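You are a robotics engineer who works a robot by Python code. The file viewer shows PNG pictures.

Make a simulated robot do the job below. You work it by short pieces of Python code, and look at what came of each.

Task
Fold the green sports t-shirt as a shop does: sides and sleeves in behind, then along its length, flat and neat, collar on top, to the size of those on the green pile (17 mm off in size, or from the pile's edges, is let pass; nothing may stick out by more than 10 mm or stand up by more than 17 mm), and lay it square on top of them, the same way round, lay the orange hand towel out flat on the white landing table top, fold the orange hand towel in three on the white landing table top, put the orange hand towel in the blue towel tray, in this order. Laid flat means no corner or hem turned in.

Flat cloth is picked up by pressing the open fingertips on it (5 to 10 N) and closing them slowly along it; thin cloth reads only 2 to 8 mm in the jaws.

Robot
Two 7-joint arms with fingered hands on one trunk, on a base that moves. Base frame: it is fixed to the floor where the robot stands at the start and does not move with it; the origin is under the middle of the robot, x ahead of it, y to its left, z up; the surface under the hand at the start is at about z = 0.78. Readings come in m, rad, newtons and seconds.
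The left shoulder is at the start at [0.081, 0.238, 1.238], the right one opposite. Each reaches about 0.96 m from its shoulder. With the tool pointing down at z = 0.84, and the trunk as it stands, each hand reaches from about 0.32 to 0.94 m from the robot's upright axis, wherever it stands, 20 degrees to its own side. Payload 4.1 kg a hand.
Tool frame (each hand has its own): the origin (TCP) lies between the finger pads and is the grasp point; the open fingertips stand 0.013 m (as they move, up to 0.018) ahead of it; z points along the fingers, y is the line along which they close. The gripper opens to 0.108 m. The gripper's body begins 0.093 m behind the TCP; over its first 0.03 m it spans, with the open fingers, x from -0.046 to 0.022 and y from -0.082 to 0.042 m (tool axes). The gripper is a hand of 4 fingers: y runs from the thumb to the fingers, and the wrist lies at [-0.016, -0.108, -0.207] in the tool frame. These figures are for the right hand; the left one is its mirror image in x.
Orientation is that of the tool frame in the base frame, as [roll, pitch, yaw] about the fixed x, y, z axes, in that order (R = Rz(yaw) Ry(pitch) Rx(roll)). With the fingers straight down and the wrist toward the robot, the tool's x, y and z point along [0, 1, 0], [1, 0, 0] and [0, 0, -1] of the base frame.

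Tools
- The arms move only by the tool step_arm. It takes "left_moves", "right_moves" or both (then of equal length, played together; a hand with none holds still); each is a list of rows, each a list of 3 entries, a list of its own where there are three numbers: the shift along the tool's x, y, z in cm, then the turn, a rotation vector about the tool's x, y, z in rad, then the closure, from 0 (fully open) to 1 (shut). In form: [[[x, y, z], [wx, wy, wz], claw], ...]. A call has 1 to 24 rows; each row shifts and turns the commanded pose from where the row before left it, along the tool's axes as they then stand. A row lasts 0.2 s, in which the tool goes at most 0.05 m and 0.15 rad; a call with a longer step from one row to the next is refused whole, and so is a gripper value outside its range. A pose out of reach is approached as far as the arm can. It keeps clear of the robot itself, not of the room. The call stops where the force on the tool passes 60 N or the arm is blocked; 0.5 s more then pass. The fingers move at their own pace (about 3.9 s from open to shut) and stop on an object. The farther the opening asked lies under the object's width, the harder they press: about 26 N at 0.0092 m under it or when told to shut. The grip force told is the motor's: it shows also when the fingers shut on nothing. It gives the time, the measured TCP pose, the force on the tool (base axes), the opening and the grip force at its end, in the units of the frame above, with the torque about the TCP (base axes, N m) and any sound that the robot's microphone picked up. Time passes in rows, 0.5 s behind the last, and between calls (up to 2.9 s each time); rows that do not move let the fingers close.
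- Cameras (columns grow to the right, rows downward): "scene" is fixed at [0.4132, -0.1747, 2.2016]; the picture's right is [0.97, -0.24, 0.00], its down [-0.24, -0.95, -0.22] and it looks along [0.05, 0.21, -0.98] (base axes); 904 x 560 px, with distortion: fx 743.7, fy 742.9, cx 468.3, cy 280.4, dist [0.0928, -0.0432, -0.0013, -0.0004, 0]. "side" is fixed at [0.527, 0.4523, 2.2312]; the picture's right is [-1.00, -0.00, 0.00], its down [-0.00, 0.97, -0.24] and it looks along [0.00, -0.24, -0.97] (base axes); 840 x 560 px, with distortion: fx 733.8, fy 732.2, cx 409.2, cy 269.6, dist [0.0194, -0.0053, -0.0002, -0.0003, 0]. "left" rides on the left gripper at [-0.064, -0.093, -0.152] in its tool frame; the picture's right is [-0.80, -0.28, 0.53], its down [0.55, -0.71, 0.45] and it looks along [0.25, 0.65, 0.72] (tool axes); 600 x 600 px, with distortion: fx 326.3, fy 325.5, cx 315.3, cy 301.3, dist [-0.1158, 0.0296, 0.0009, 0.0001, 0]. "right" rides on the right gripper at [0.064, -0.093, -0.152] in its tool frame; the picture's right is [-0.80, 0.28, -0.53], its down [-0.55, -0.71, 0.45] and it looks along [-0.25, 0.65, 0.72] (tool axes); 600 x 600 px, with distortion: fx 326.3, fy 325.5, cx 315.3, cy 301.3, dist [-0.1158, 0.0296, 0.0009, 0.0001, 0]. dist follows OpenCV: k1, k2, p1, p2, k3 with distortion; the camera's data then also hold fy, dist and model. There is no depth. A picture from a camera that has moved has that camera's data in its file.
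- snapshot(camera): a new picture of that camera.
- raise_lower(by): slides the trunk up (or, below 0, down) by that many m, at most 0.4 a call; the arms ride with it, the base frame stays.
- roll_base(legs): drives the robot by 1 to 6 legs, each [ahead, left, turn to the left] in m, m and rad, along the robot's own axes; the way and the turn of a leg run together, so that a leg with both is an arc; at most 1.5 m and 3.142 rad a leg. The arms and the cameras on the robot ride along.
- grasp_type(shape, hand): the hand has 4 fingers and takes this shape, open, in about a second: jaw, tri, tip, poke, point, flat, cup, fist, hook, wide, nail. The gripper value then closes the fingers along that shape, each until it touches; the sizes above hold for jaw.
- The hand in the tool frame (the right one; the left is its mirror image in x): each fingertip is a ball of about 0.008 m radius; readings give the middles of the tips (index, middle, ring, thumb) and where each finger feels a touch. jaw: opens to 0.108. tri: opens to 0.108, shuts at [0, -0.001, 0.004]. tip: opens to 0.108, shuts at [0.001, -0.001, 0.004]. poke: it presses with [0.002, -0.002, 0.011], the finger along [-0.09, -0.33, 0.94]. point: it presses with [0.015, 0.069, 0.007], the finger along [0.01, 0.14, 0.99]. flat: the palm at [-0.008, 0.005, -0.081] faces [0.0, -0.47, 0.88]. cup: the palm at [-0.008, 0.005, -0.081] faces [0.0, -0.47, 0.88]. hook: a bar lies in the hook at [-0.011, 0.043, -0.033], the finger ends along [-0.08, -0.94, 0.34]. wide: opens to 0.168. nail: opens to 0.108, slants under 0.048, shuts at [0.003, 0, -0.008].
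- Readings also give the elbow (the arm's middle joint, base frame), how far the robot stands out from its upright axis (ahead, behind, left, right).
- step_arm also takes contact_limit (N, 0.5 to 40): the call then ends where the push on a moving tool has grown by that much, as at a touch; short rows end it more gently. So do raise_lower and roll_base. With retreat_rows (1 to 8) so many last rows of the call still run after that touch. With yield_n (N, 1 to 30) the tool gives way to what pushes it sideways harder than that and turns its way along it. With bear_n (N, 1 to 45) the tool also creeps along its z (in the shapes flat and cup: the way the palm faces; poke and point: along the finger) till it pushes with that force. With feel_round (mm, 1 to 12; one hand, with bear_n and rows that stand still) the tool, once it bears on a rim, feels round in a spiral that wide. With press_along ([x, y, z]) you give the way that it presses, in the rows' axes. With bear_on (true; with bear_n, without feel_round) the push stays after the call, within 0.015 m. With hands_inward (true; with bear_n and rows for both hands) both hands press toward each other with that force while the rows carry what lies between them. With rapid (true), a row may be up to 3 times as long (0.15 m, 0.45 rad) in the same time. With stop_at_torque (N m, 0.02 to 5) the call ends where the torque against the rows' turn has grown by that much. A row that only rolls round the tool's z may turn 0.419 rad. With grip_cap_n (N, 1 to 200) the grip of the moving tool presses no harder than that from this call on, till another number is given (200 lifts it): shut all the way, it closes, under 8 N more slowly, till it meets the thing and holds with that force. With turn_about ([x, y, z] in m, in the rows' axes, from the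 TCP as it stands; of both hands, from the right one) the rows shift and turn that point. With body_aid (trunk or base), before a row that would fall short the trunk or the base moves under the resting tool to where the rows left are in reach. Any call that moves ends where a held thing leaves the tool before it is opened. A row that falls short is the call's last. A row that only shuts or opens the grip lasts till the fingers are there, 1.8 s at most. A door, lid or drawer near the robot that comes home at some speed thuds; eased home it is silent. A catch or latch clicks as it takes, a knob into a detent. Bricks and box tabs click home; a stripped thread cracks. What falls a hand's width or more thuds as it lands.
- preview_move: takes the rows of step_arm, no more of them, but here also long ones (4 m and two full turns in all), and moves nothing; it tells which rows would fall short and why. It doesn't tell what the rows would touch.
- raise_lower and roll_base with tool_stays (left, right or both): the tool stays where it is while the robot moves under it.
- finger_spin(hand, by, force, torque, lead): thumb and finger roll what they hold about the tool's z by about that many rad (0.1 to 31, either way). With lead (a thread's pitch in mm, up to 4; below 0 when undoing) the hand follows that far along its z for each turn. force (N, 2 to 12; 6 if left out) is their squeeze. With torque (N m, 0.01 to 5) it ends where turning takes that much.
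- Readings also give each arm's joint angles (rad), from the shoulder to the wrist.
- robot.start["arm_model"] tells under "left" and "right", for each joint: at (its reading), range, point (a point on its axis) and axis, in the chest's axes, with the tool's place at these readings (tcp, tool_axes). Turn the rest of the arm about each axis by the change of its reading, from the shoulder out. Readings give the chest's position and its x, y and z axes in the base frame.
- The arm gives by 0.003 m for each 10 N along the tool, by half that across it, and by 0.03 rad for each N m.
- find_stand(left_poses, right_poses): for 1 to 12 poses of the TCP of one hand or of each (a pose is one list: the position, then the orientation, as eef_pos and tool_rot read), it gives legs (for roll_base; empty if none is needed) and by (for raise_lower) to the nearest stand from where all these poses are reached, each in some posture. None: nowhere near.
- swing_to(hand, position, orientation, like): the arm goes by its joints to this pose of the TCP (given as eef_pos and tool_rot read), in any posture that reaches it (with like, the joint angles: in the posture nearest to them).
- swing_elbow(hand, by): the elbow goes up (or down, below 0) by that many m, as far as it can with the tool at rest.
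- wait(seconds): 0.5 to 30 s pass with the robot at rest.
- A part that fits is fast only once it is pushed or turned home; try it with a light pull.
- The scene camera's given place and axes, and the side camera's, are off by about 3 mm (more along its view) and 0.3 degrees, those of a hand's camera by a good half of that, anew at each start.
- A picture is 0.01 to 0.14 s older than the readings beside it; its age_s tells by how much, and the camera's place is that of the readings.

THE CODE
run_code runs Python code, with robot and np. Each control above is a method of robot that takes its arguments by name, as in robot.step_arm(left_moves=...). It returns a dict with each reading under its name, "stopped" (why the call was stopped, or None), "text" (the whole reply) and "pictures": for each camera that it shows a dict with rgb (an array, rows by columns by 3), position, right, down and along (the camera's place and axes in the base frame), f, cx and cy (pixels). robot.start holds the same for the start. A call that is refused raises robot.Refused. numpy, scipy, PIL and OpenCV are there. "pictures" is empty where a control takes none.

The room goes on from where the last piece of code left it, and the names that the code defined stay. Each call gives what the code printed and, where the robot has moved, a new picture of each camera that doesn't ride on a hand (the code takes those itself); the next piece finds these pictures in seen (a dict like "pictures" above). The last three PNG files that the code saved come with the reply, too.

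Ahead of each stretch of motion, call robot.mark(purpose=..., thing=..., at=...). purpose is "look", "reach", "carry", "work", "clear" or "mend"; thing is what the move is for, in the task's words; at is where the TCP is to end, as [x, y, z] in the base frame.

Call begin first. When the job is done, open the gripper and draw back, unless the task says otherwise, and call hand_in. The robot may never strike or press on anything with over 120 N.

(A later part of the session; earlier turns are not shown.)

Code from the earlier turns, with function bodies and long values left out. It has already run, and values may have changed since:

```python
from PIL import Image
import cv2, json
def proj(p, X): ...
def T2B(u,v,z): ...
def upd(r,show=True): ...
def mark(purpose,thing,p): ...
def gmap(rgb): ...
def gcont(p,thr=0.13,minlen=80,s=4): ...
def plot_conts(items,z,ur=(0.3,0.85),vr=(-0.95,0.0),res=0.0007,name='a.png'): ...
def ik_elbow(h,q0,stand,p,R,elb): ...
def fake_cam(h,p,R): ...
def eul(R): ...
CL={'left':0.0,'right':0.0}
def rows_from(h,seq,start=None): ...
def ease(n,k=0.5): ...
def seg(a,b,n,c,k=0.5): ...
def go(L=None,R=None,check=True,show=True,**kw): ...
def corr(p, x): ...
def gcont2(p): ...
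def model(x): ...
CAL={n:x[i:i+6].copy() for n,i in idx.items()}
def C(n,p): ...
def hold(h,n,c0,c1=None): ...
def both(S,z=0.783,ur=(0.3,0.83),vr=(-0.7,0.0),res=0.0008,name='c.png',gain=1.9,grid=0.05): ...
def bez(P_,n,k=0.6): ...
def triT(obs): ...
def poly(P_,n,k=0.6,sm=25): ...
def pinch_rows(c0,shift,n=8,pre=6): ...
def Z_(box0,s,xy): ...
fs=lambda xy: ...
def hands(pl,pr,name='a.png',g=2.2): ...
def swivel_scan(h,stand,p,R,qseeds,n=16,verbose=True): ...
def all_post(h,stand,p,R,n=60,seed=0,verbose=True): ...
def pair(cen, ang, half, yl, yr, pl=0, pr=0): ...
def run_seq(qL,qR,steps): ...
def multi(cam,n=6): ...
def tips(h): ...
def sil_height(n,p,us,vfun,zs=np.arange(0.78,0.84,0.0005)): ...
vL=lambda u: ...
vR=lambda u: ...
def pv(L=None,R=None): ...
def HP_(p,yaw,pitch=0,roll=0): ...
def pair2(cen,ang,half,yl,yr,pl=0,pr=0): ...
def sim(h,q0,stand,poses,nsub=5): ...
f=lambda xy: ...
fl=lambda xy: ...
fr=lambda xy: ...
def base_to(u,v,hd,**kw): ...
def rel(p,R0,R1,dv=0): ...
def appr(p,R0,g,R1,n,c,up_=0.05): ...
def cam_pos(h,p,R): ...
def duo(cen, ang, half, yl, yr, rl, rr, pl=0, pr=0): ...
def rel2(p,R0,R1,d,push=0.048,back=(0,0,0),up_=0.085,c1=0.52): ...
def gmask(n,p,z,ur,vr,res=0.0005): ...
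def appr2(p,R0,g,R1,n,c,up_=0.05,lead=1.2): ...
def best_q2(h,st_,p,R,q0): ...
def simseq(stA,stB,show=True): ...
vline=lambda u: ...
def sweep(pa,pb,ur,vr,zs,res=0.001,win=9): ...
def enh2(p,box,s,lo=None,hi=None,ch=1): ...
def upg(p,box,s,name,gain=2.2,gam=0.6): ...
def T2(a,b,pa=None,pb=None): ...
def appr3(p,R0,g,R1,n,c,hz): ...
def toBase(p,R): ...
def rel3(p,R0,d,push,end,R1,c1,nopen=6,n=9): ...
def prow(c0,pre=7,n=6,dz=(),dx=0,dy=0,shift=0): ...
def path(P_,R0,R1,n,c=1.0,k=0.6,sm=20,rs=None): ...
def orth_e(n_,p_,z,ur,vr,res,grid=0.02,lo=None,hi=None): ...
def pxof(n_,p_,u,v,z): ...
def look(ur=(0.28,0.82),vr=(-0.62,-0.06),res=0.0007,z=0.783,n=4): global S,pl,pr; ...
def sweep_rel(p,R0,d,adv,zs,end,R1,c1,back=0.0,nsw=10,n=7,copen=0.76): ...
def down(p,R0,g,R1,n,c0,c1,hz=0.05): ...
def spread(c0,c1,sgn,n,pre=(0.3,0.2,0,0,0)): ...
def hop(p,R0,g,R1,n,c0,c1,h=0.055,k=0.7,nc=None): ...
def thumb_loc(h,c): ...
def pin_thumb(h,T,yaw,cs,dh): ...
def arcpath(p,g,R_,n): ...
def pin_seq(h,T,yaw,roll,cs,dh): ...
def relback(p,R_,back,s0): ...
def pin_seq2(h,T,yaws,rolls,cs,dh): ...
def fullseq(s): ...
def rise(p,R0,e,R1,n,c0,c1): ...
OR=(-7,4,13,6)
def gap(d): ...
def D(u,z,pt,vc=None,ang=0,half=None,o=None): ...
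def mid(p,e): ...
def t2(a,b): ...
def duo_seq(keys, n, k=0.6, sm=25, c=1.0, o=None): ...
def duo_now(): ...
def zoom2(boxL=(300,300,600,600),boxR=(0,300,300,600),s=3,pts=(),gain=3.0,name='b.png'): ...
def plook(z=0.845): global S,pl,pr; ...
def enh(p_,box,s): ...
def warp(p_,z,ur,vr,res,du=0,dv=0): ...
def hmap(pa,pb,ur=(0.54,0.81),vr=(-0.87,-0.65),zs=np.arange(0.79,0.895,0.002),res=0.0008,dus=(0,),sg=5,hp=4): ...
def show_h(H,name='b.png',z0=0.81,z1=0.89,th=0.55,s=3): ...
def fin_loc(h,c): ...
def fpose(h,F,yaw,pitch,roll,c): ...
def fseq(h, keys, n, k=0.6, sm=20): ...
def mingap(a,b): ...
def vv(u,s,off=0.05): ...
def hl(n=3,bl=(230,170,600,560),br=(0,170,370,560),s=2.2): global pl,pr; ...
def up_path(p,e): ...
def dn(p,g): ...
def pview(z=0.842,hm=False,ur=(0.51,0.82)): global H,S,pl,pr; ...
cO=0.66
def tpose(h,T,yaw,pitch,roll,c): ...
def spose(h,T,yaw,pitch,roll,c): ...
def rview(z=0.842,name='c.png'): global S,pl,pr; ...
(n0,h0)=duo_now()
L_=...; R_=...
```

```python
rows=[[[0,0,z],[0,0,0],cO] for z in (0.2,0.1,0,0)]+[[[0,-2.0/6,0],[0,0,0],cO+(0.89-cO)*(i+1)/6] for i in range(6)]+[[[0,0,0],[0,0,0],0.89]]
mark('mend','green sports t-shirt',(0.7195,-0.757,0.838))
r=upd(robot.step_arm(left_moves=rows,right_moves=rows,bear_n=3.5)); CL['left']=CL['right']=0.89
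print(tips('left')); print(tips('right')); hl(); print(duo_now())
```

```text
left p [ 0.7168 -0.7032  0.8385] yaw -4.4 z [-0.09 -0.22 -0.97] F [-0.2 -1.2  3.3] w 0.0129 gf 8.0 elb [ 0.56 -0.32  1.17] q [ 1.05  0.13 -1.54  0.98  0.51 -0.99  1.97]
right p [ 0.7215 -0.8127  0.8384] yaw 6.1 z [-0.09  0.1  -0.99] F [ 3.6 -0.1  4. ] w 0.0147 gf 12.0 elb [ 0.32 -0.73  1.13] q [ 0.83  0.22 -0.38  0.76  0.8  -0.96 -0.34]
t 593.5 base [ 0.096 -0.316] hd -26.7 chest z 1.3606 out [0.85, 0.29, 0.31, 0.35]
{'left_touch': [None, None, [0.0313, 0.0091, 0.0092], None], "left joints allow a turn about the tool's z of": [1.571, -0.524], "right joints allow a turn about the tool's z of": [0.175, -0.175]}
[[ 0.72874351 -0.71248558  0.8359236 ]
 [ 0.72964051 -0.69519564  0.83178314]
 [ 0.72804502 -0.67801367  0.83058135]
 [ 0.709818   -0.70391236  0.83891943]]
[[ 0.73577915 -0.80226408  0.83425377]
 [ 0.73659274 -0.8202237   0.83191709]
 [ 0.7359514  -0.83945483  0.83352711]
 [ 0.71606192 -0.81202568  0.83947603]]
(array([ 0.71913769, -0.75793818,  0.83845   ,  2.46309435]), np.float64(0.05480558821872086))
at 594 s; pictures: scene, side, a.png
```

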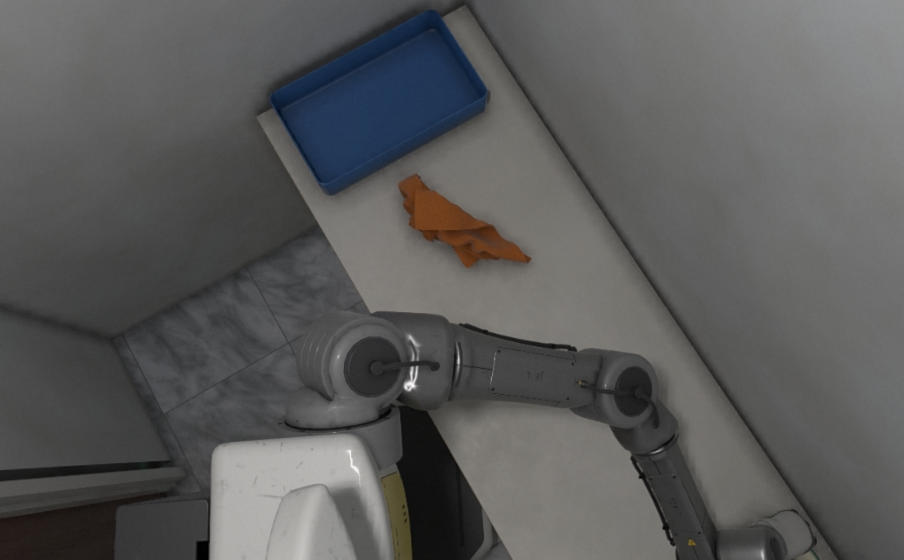

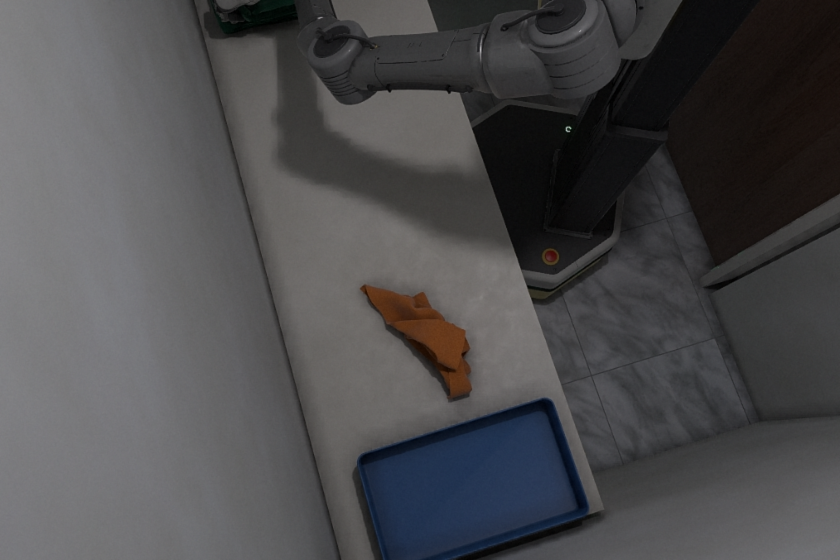

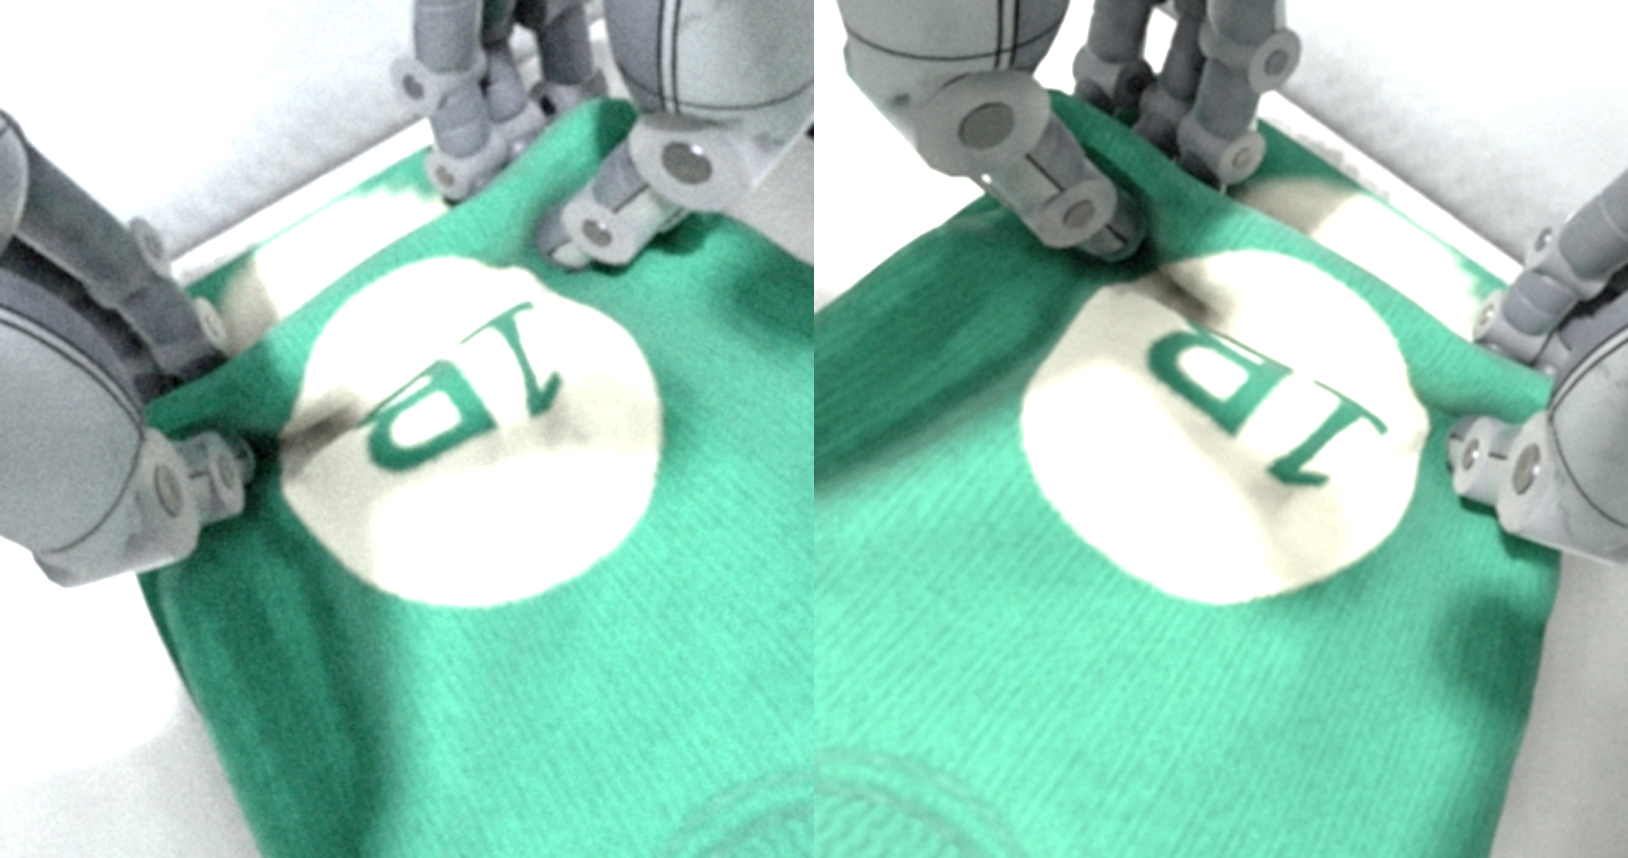

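```python
(n0,h0)=duo_now()
keys=[(*n0[:3],n0[3],-4.5,h0),(0.724,-0.7575,0.851,2.4,3,0.0548),(0.738,-0.757,0.853,2.2,13,0.0548),(0.753,-0.756,0.852,2.0,22,0.0548)]
L_,R_=duo_seq(keys,10,c=0.89)
print(mingap(L_,R_))
mark('mend','green sports t-shirt',(0.753,-0.756,0.852))
r=go(L=L_,R=R_)
pview(0.842); hl(); print(duo_now())
```

```text
0.05028868937331422
left p [ 0.7495 -0.7009  0.8495] yaw -4.9 z [ 0.34 -0.25 -0.91] F [-1.8 -0.7 -1.2] w 0.0088 gf 0.9 elb [ 0.54 -0.32  1.14] q [ 1.    0.09 -1.69  0.88 -0.   -1.08  2.27]
right p [ 0.7535 -0.8108  0.8503] yaw 6.3 z [ 0.36  0.14 -0.92] F [-0.9 -1.  -1.4] w 0.0101 gf 0.6 elb [ 0.27 -0.73  1.09] q [ 0.67  0.24 -0.25  0.93  1.06 -0.63 -0.69]
t 596.6 base [ 0.096 -0.316] hd -26.7 chest z 1.3605 out [0.86, 0.29, 0.31, 0.36]
{"left joints allow a turn about the tool's z of": [1.047, -0.524], "right joints allow a turn about the tool's z of": [0.349, -0.349]}
(array([ 0.75148469, -0.75584198,  0.8499    ,  2.0822672 ]), np.float64(0.05494654220239883))
at 597 s; pictures: scene, side, c.png, a.png
```

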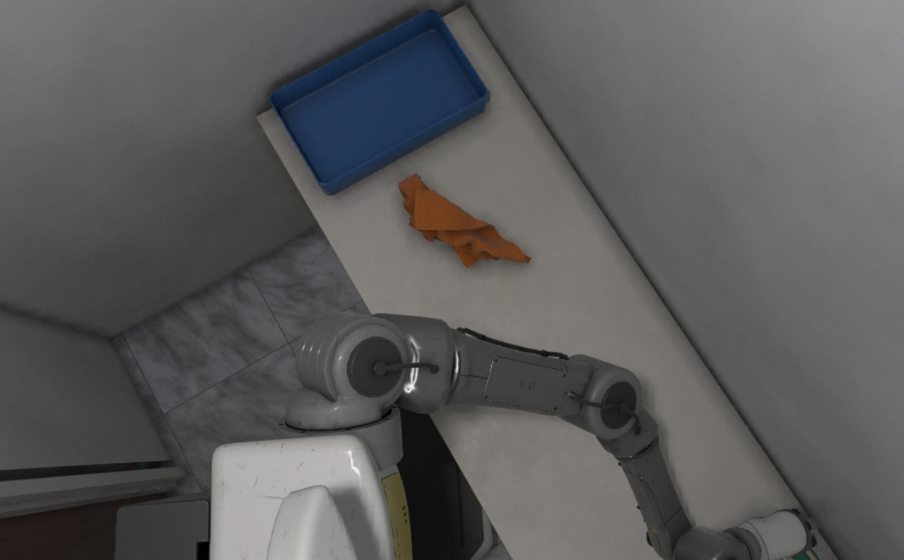

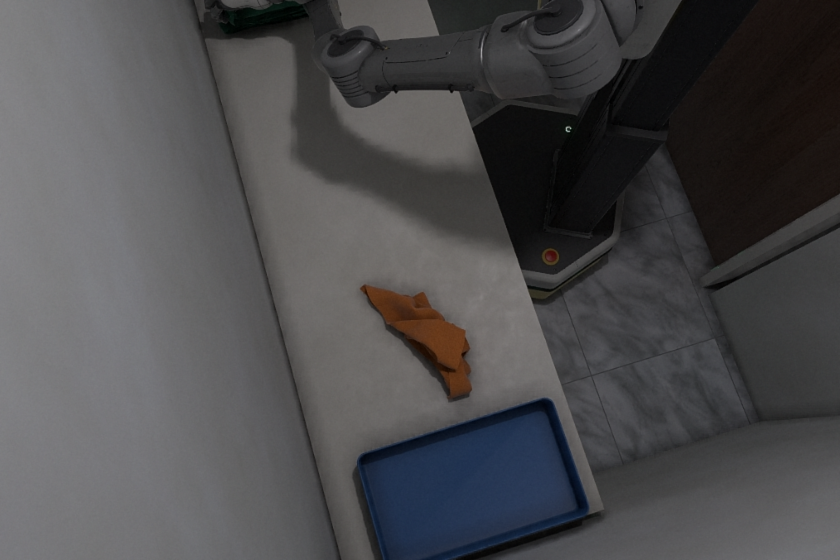

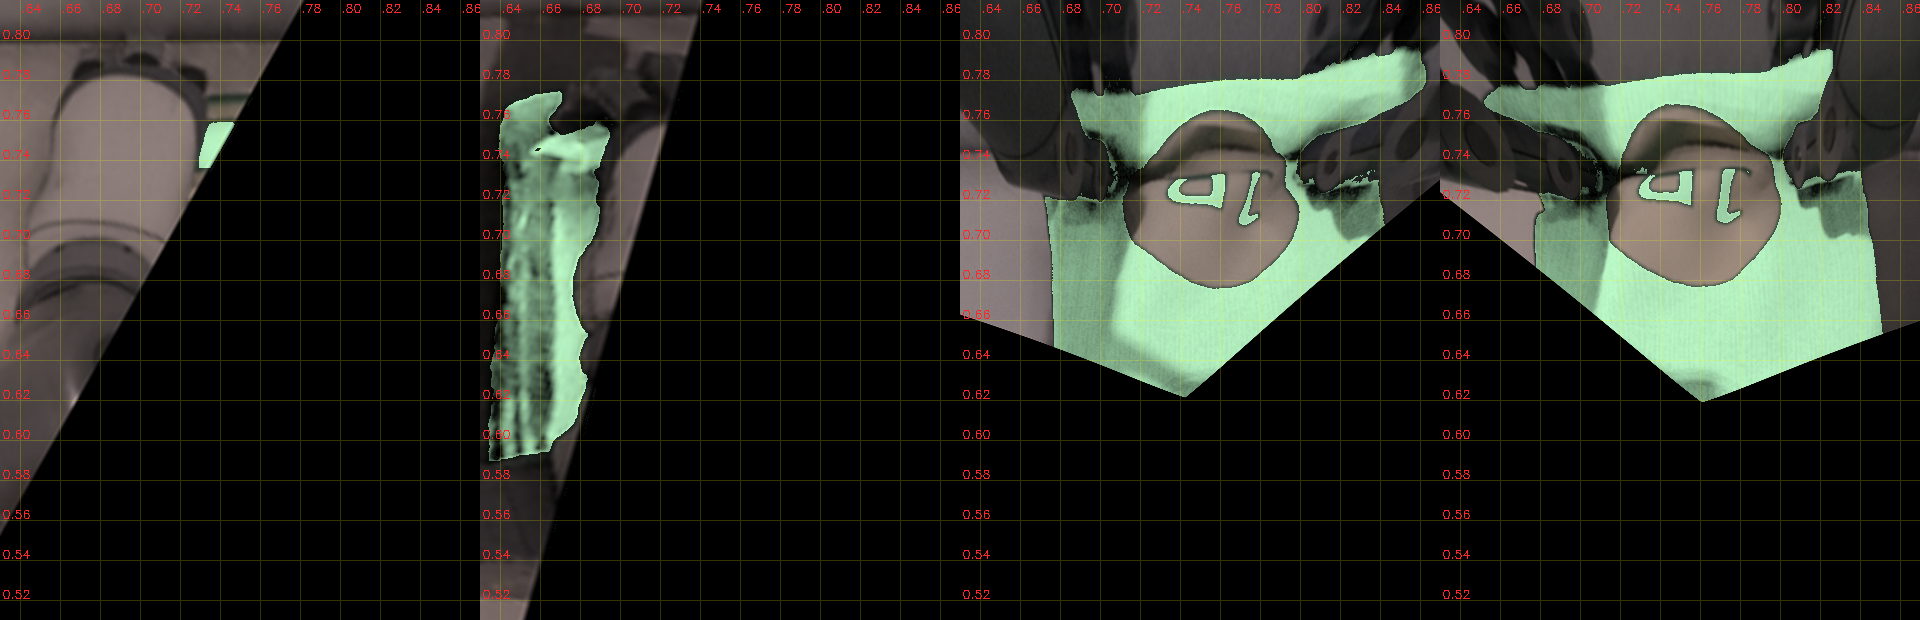

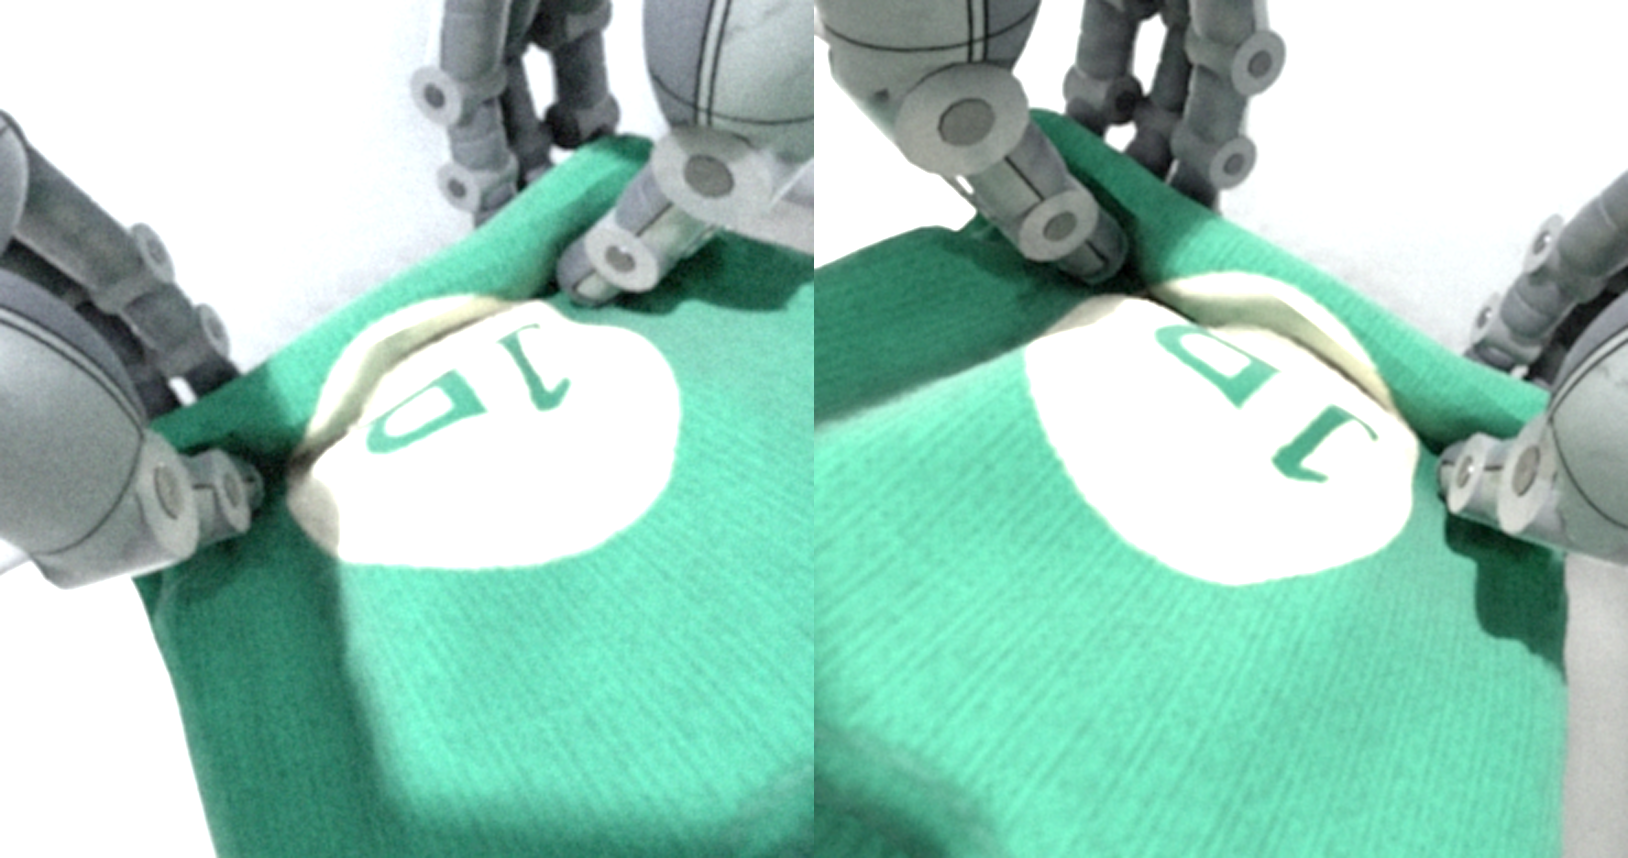

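```python
TL=tips('left')[3]; TR=tips('right')[3]; print(TL,TR)
def relseq(h,T,yaw,roll):
    s=[]
    for pt,c,dz in ((23,0.85,0),(25,0.80,0.0),(27,0.75,0.0005),(29,0.70,0.001),(31,0.66,0.002),(31,0.66,0.005),(30,0.66,0.014),(27,0.66,0.028)):
        s.append(tpose(h,T+np.array([0,0,dz]),yaw,pt,roll,c))
    return s
L1=relseq('left',TL,2+OR[0],OR[2]); R1=relseq('right',TR,2+OR[1],OR[3])
a,b=duo((0.665,vline(0.665),0.94),2,0.062,-9,8,13,7,-6,-6)
L2=path([L1[-1][0],L1[-1][0]+np.array([-0.015,0.001,0.035]),a[0]],L1[-1][1],a[1],7,0.66)
R2=path([R1[-1][0],R1[-1][0]+np.array([-0.015,-0.001,0.035]),b[0]],R1[-1][1],b[1],7,0.66)
L_=L1+L2; R_=R1+R2
print(mingap(L_,R_))
for (p,R,c),(p2,R2_,c2) in zip(L_,R_): print(np.round(p,3),np.round(p+R@fin_loc('left',c),3),np.round(p2,3),np.round(p2+R2_@fin_loc('right',c2),3),round(c,2))
print(robot.preview_move(left_moves=rows_from('left',L_),right_moves=rows_from('right',R_))['text'])
```

```text
[ 0.73752916 -0.70116356  0.84178663] [ 0.74249992 -0.81188776  0.8418898 ]
0.058528323067867004
[ 0.751 -0.702  0.85 ] [ 0.769 -0.695  0.851] [ 0.756 -0.811  0.85 ] [ 0.774 -0.818  0.852] 0.85
[ 0.753 -0.703  0.852] [ 0.774 -0.695  0.854] [ 0.758 -0.81   0.852] [ 0.778 -0.817  0.855] 0.8
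[ 0.755 -0.703  0.854] [ 0.778 -0.696  0.859] [ 0.76  -0.809  0.854] [ 0.783 -0.817  0.86 ] 0.75
[ 0.757 -0.704  0.857] [ 0.782 -0.697  0.863] [ 0.762 -0.809  0.857] [ 0.786 -0.816  0.864] 0.7
[ 0.758 -0.704  0.86 ] [ 0.785 -0.698  0.868] [ 0.763 -0.808  0.86 ] [ 0.789 -0.815  0.869] 0.66
[ 0.758 -0.704  0.863] [ 0.785 -0.698  0.871] [ 0.763 -0.808  0.863] [ 0.789 -0.815  0.872] 0.66
[ 0.759 -0.704  0.871] [ 0.785 -0.698  0.879] [ 0.764 -0.808  0.871] [ 0.79  -0.815  0.88 ] 0.66
[ 0.759 -0.704  0.884] [ 0.786 -0.698  0.891] [ 0.764 -0.808  0.884] [ 0.791 -0.815  0.892] 0.66
[ 0.755 -0.704  0.894] [ 0.782 -0.698  0.899] [ 0.76  -0.808  0.894] [ 0.787 -0.815  0.9  ] 0.66
[ 0.749 -0.703  0.91 ] [ 0.776 -0.697  0.913] [ 0.753 -0.809  0.91 ] [ 0.781 -0.815  0.914] 0.66
[ 0.733 -0.702  0.922] [ 0.761 -0.696  0.922] [ 0.737 -0.811  0.922] [ 0.765 -0.817  0.924] 0.66
[ 0.71  -0.7    0.928] [ 0.738 -0.694  0.925] [ 0.715 -0.814  0.928] [ 0.743 -0.819  0.926] 0.66
[ 0.69  -0.698  0.933] [ 0.717 -0.693  0.928] [ 0.694 -0.816  0.933] [ 0.722 -0.822  0.929] 0.66
[ 0.673 -0.697  0.937] [ 0.7   -0.691  0.93 ] [ 0.677 -0.819  0.937] [ 0.705 -0.824  0.931] 0.66
[ 0.663 -0.696  0.94 ] [ 0.689 -0.69   0.931] [ 0.667 -0.82   0.94 ] [ 0.694 -0.825  0.932] 0.66
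every row is in reach
left fingertips at the last pose, as now bent (base frame): [[0.847, -0.485, 0.936], [0.843, -0.467, 0.932], [0.836, -0.451, 0.932], [0.82, -0.48, 0.939]]
right fingertips at the last pose, as now bent (base frame): [[0.881, -0.582, 0.936], [0.889, -0.598, 0.934], [0.893, -0.617, 0.935], [0.862, -0.601, 0.939]]
at 597 s; pictures: scene, side
```

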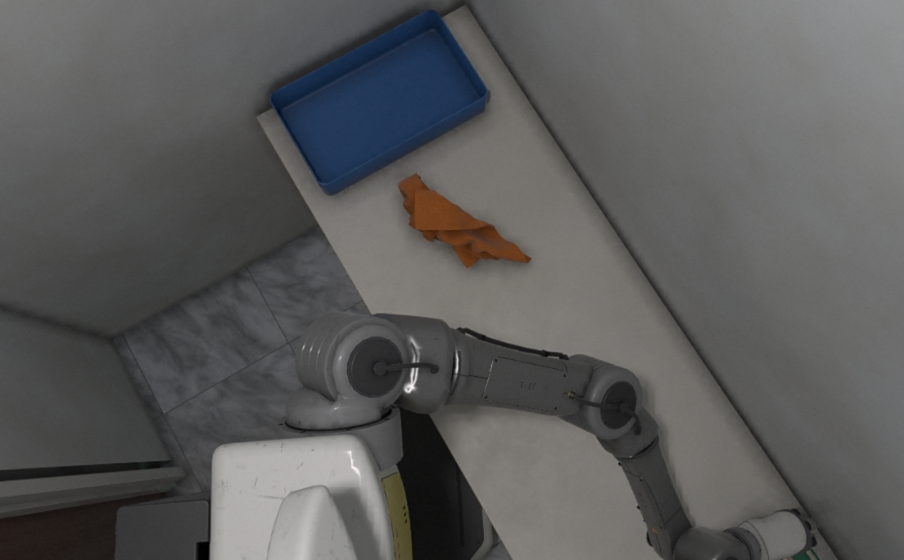

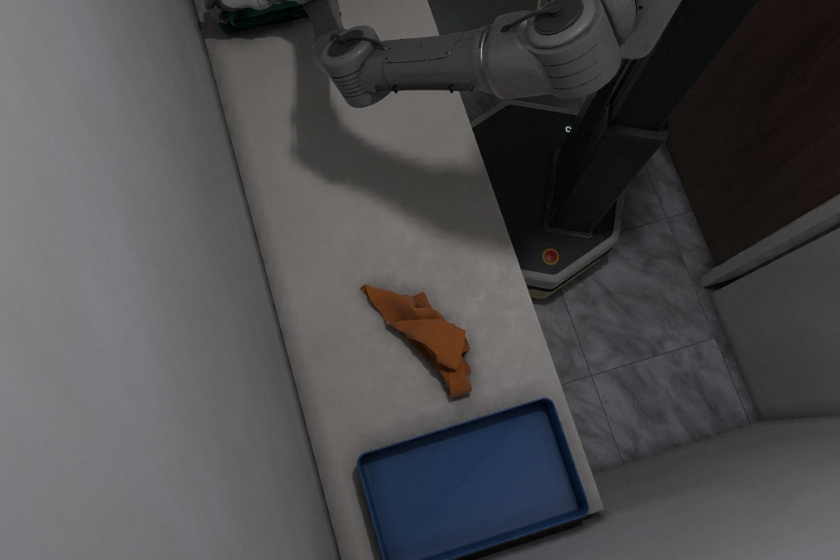

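```python
mark('clear','green sports t-shirt',(0.665,vline(0.665),0.94))
r=go(L=L_,R=R_)
pview(0.842,hm=True); hl()
```

```text
left p [ 0.6621 -0.6953  0.9409] yaw -7.1 z [-0.13 -0.22 -0.97] F [-3.7 -1.3 -0.9] w 0.0347 gf 0.1 elb [ 0.6  -0.28  1.2 ] q [ 1.1   0.29 -1.43  1.46  0.53 -1.3   1.99]
right p [ 0.6668 -0.8201  0.9404] yaw 10.2 z [-0.13  0.1  -0.99] F [ 1.2 -1.1 -1.2] w 0.0371 gf 0.2 elb [ 0.26 -0.78  1.11] q [ 0.7   0.39 -0.35  1.31  0.82 -1.32 -0.18]
t 600.1 base [ 0.096 -0.316] hd -26.7 chest z 1.3605 out [0.81, 0.29, 0.32, 0.42]
{"left joints allow a turn about the tool's z of": [2.269, -1.047], "right joints allow a turn about the tool's z of": [0.349, -0.873]}
at 600 s; pictures: scene, side, c.png, b.png, a.png
```

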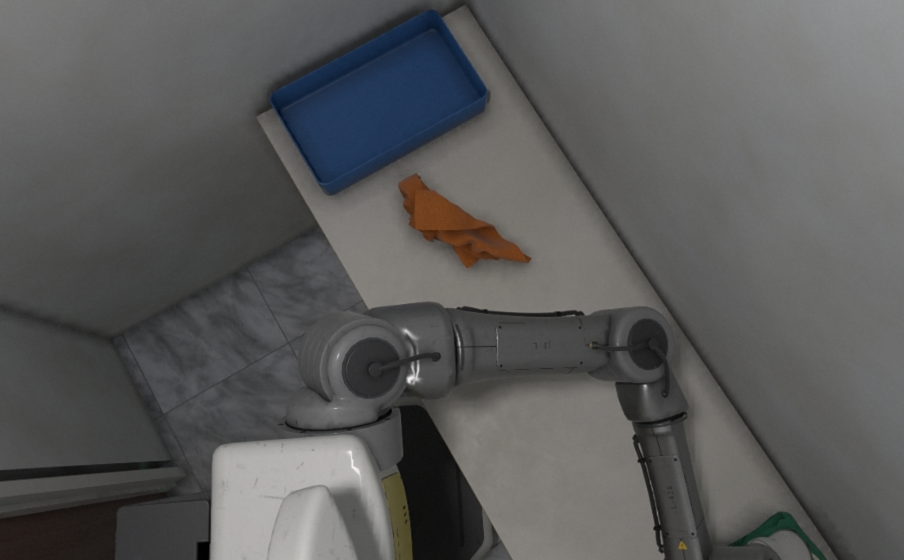

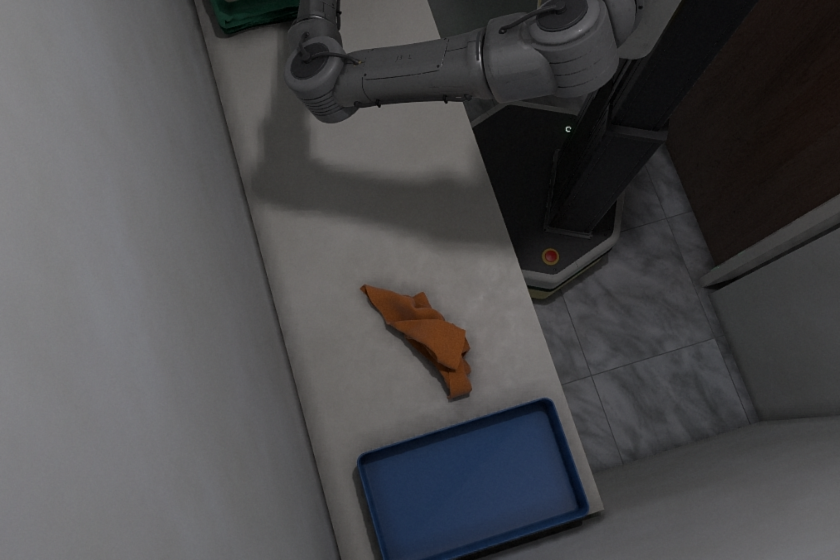

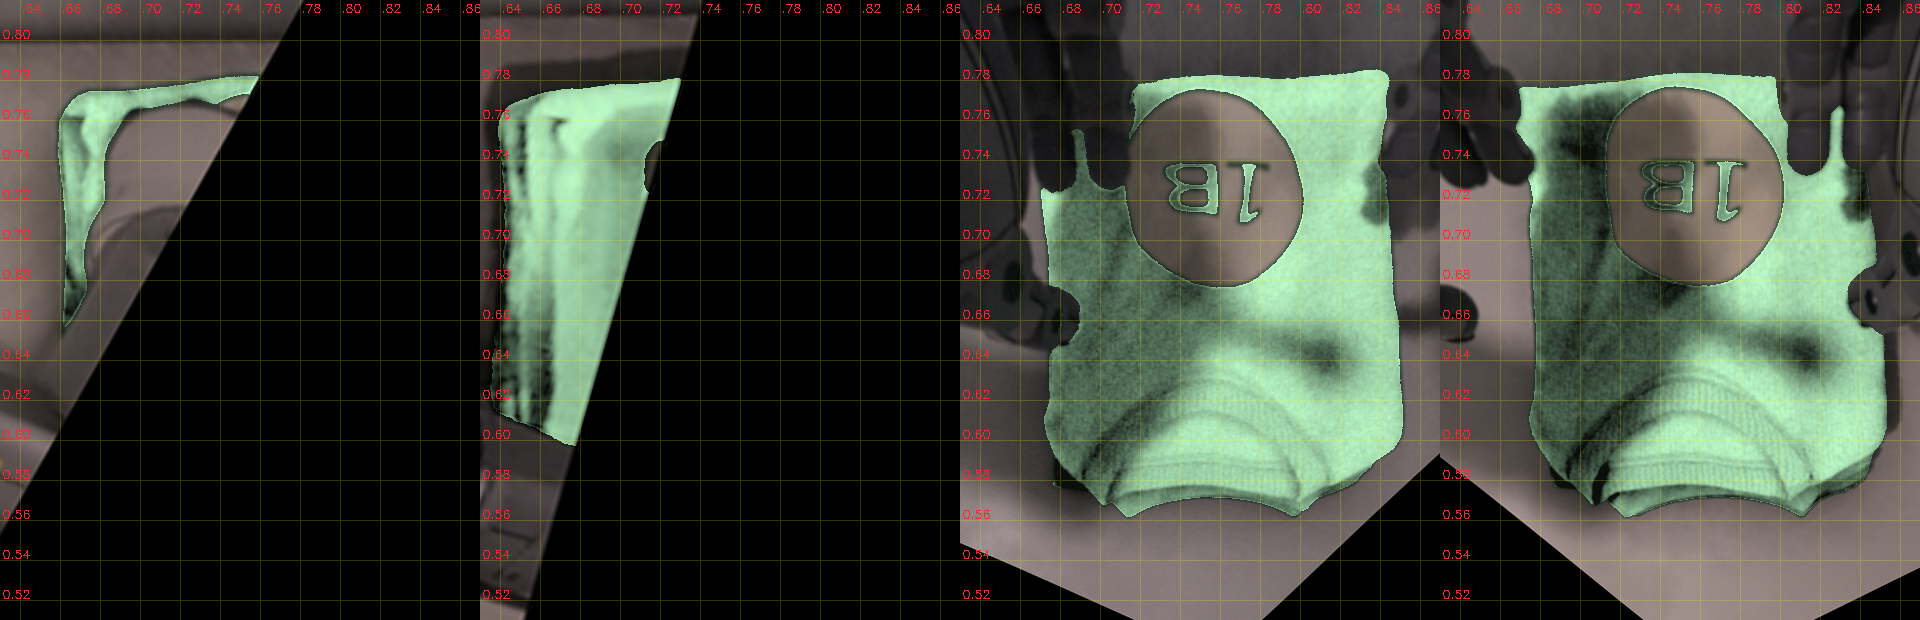

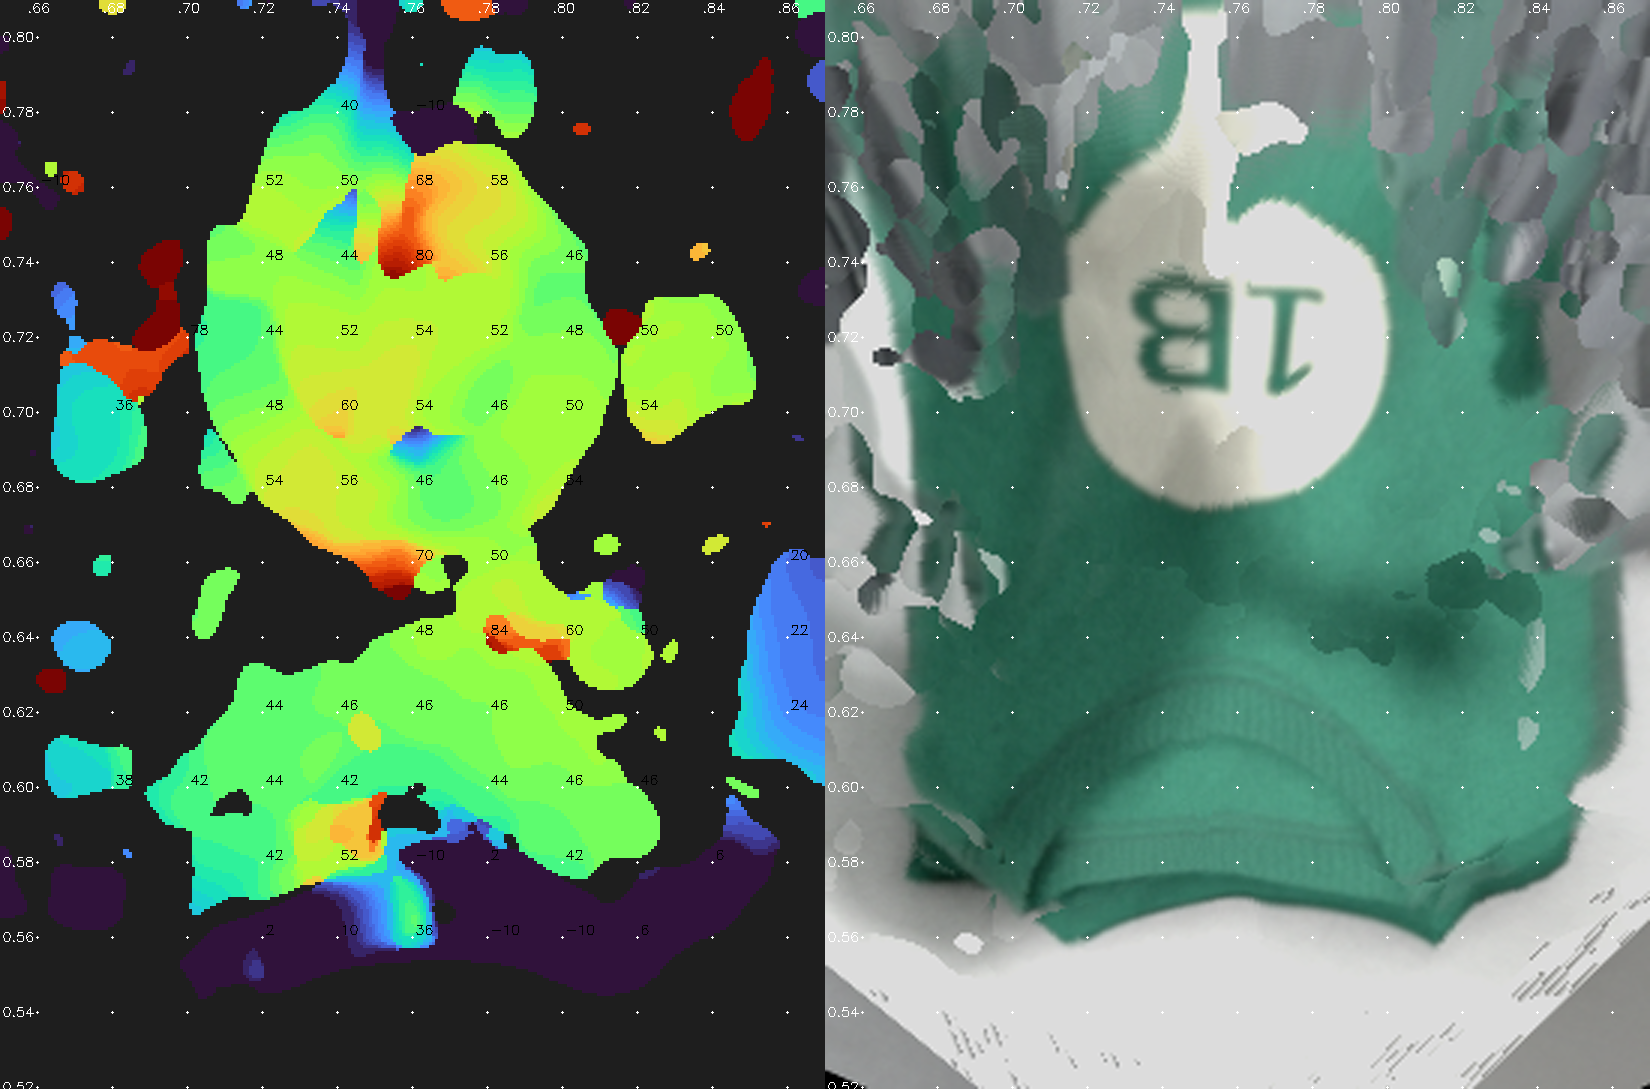

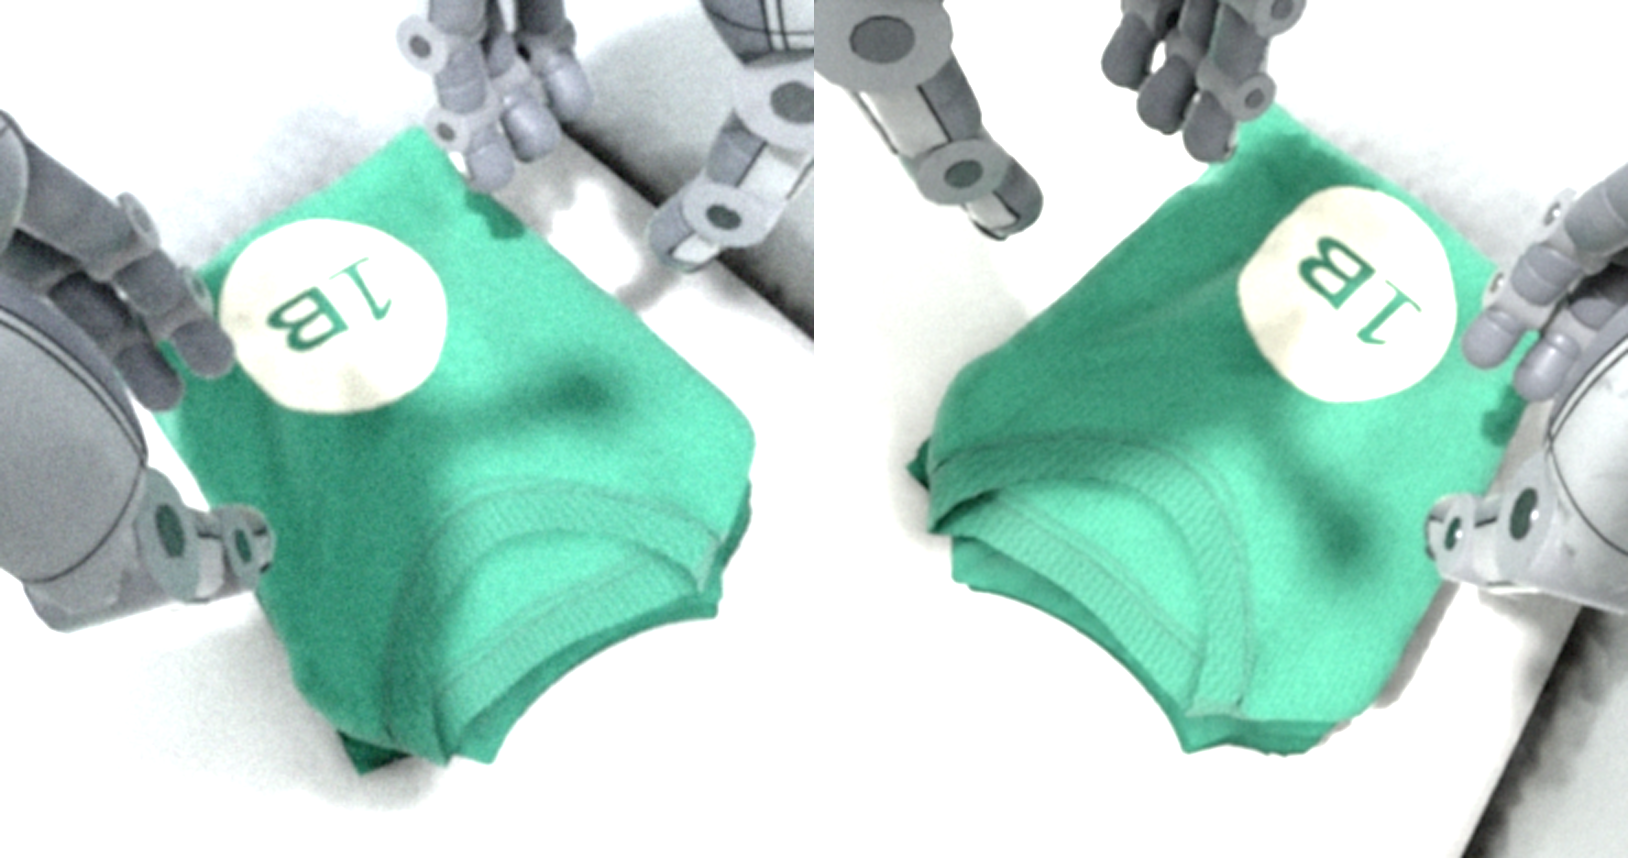

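```python
pl=multi('left',6); pr=multi('right',6)
ims=[]
for z in (0.823,0.838):
    ims.append(np.hstack([orth_e(n_,p_,z,(0.535,0.645),(-0.87,-0.65),0.00025,grid=0.01) for n_,p_ in(('left',pl),('right',pr))]))
Image.fromarray(np.vstack(ims)).save('c.png')
```

```text
at 600 s; pictures: c.png
```

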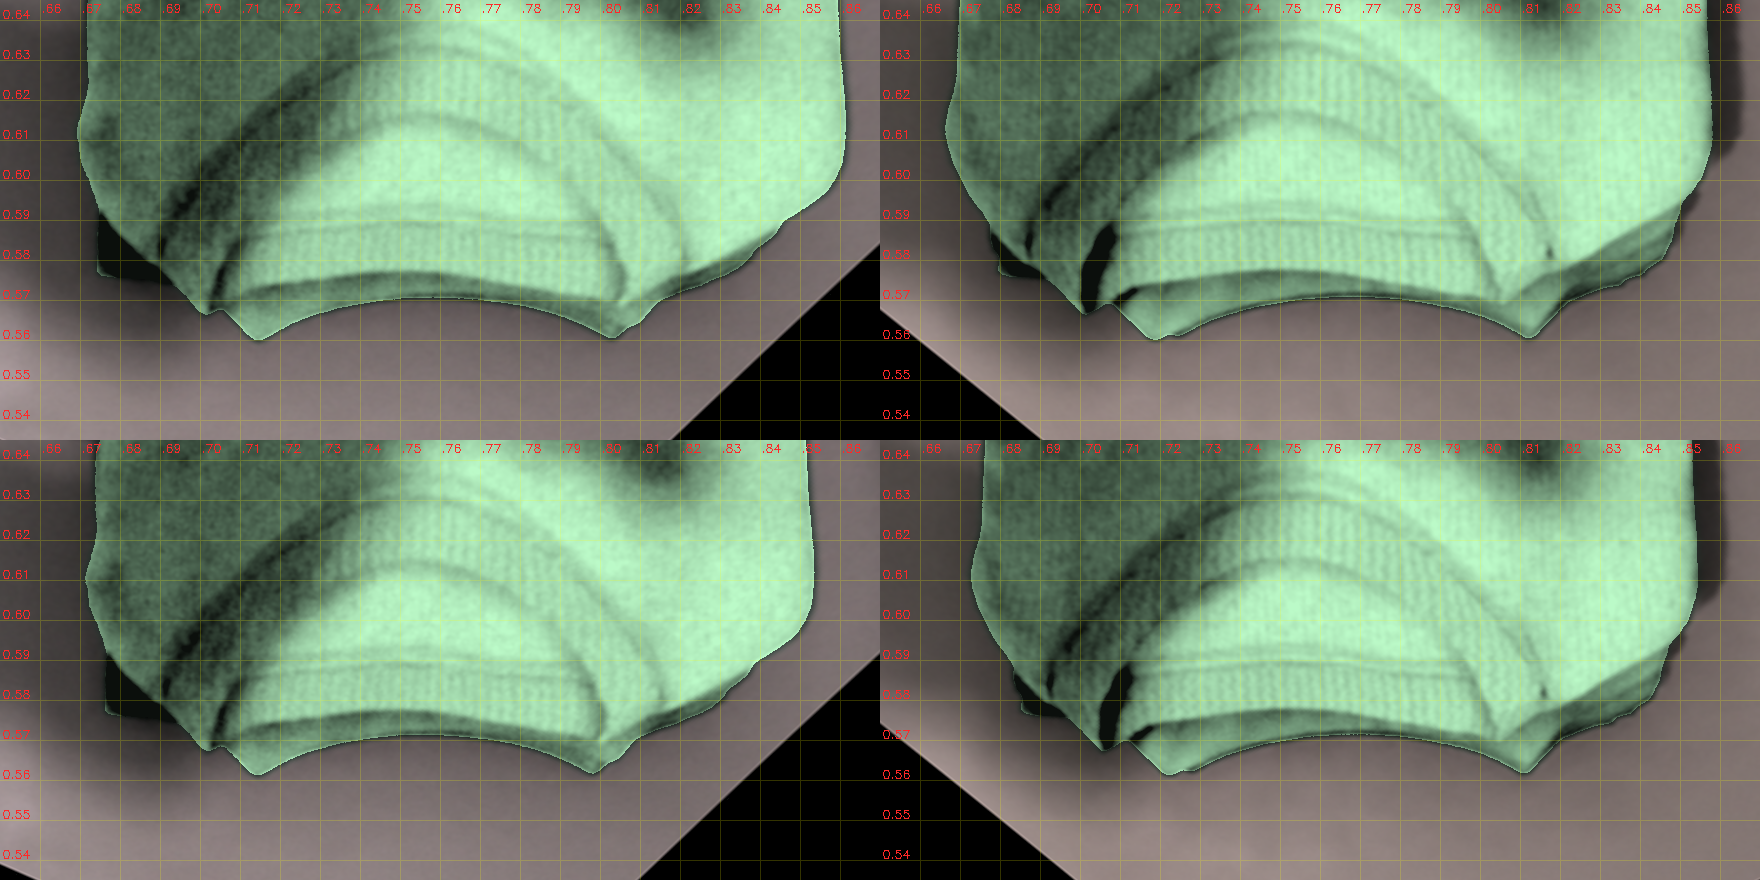

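```python
S={n_:multi(n_,8) for n_ in('scene','side')}
def orth_o(n_,p_,z,ur,vr,res,grid=0.02,gam=1.0):
    cam=C(n_,p_) if n_ in CAL else p_
    us=np.arange(ur[1],ur[0],-res); vs=np.arange(vr[1],vr[0],-res); uu,vv=np.meshgrid(us,vs,indexing='ij')
    uv=proj(cam,T2B(uu,vv,np.full_like(uu,z))).astype(np.float32)
    im=cv2.remap(np.asarray(p_['rgb'],np.float32),uv[...,0],uv[...,1],cv2.INTER_CUBIC)
    m=(im[...,0]-im[...,2])/(im[...,0]+im[...,2]+5)>0.3
    g=np.log(np.maximum(im[...,0]+0.5*im[...,1],1)+2); lo_,hi_=np.percentile(g[m],[1,99.7]) if m.sum()>50 else (2,5)
    hi_=max(hi_,lo_+0.35)
    o=np.clip((g-lo_)/(hi_-lo_),0,1)**gam*225+25
    out=np.stack([o,o*0.75,o*0.5],-1); out[~m]=np.clip(im[~m]*0.8,0,255)*[0.8,0.9,1.0]
    out=np.ascontiguousarray(out.astype(np.uint8)); ov=out.copy()
    if grid:
        for u in np.arange(np.ceil(ur[0]/grid)*grid,ur[1],grid):
            r_=int(round((ur[1]-u)/res)); cv2.line(ov,(0,r_),(out.shape[1],r_),(0,255,255),1)
        for v in np.arange(np.ceil(vr[0]/grid)*grid,vr[1],grid):
            c=int(round((vr[1]-v)/res)); cv2.line(ov,(c,0),(c,out.shape[0]),(0,255,255),1)
        out=cv2.addWeighted(ov,0.15,out,0.85,0)
        for u in np.arange(np.ceil(ur[0]/grid)*grid,ur[1],grid):
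            r_=int(round((ur[1]-u)/res)); cv2.putText(out,f'{u:.2f}',(2,r_-2),0,0.4,(255,255,0),1)
        for v in np.arange(np.ceil(vr[0]/grid)*grid,vr[1],grid):
            c=int(round((vr[1]-v)/res)); cv2.putText(out,('-' if v<-1e-6 else '')+f'{abs(v):.2f}'[1:],(c+1,12),0,0.4,(255,255,0),1)
    return out
Image.fromarray(np.vstack([orth_o(n_,S[n_],0.79,(0.43,0.68),(-0.10,0.30),0.00035) for n_ in('scene','side')])).save('c.png')
```

```text
at 600 s; pictures: c.png
```

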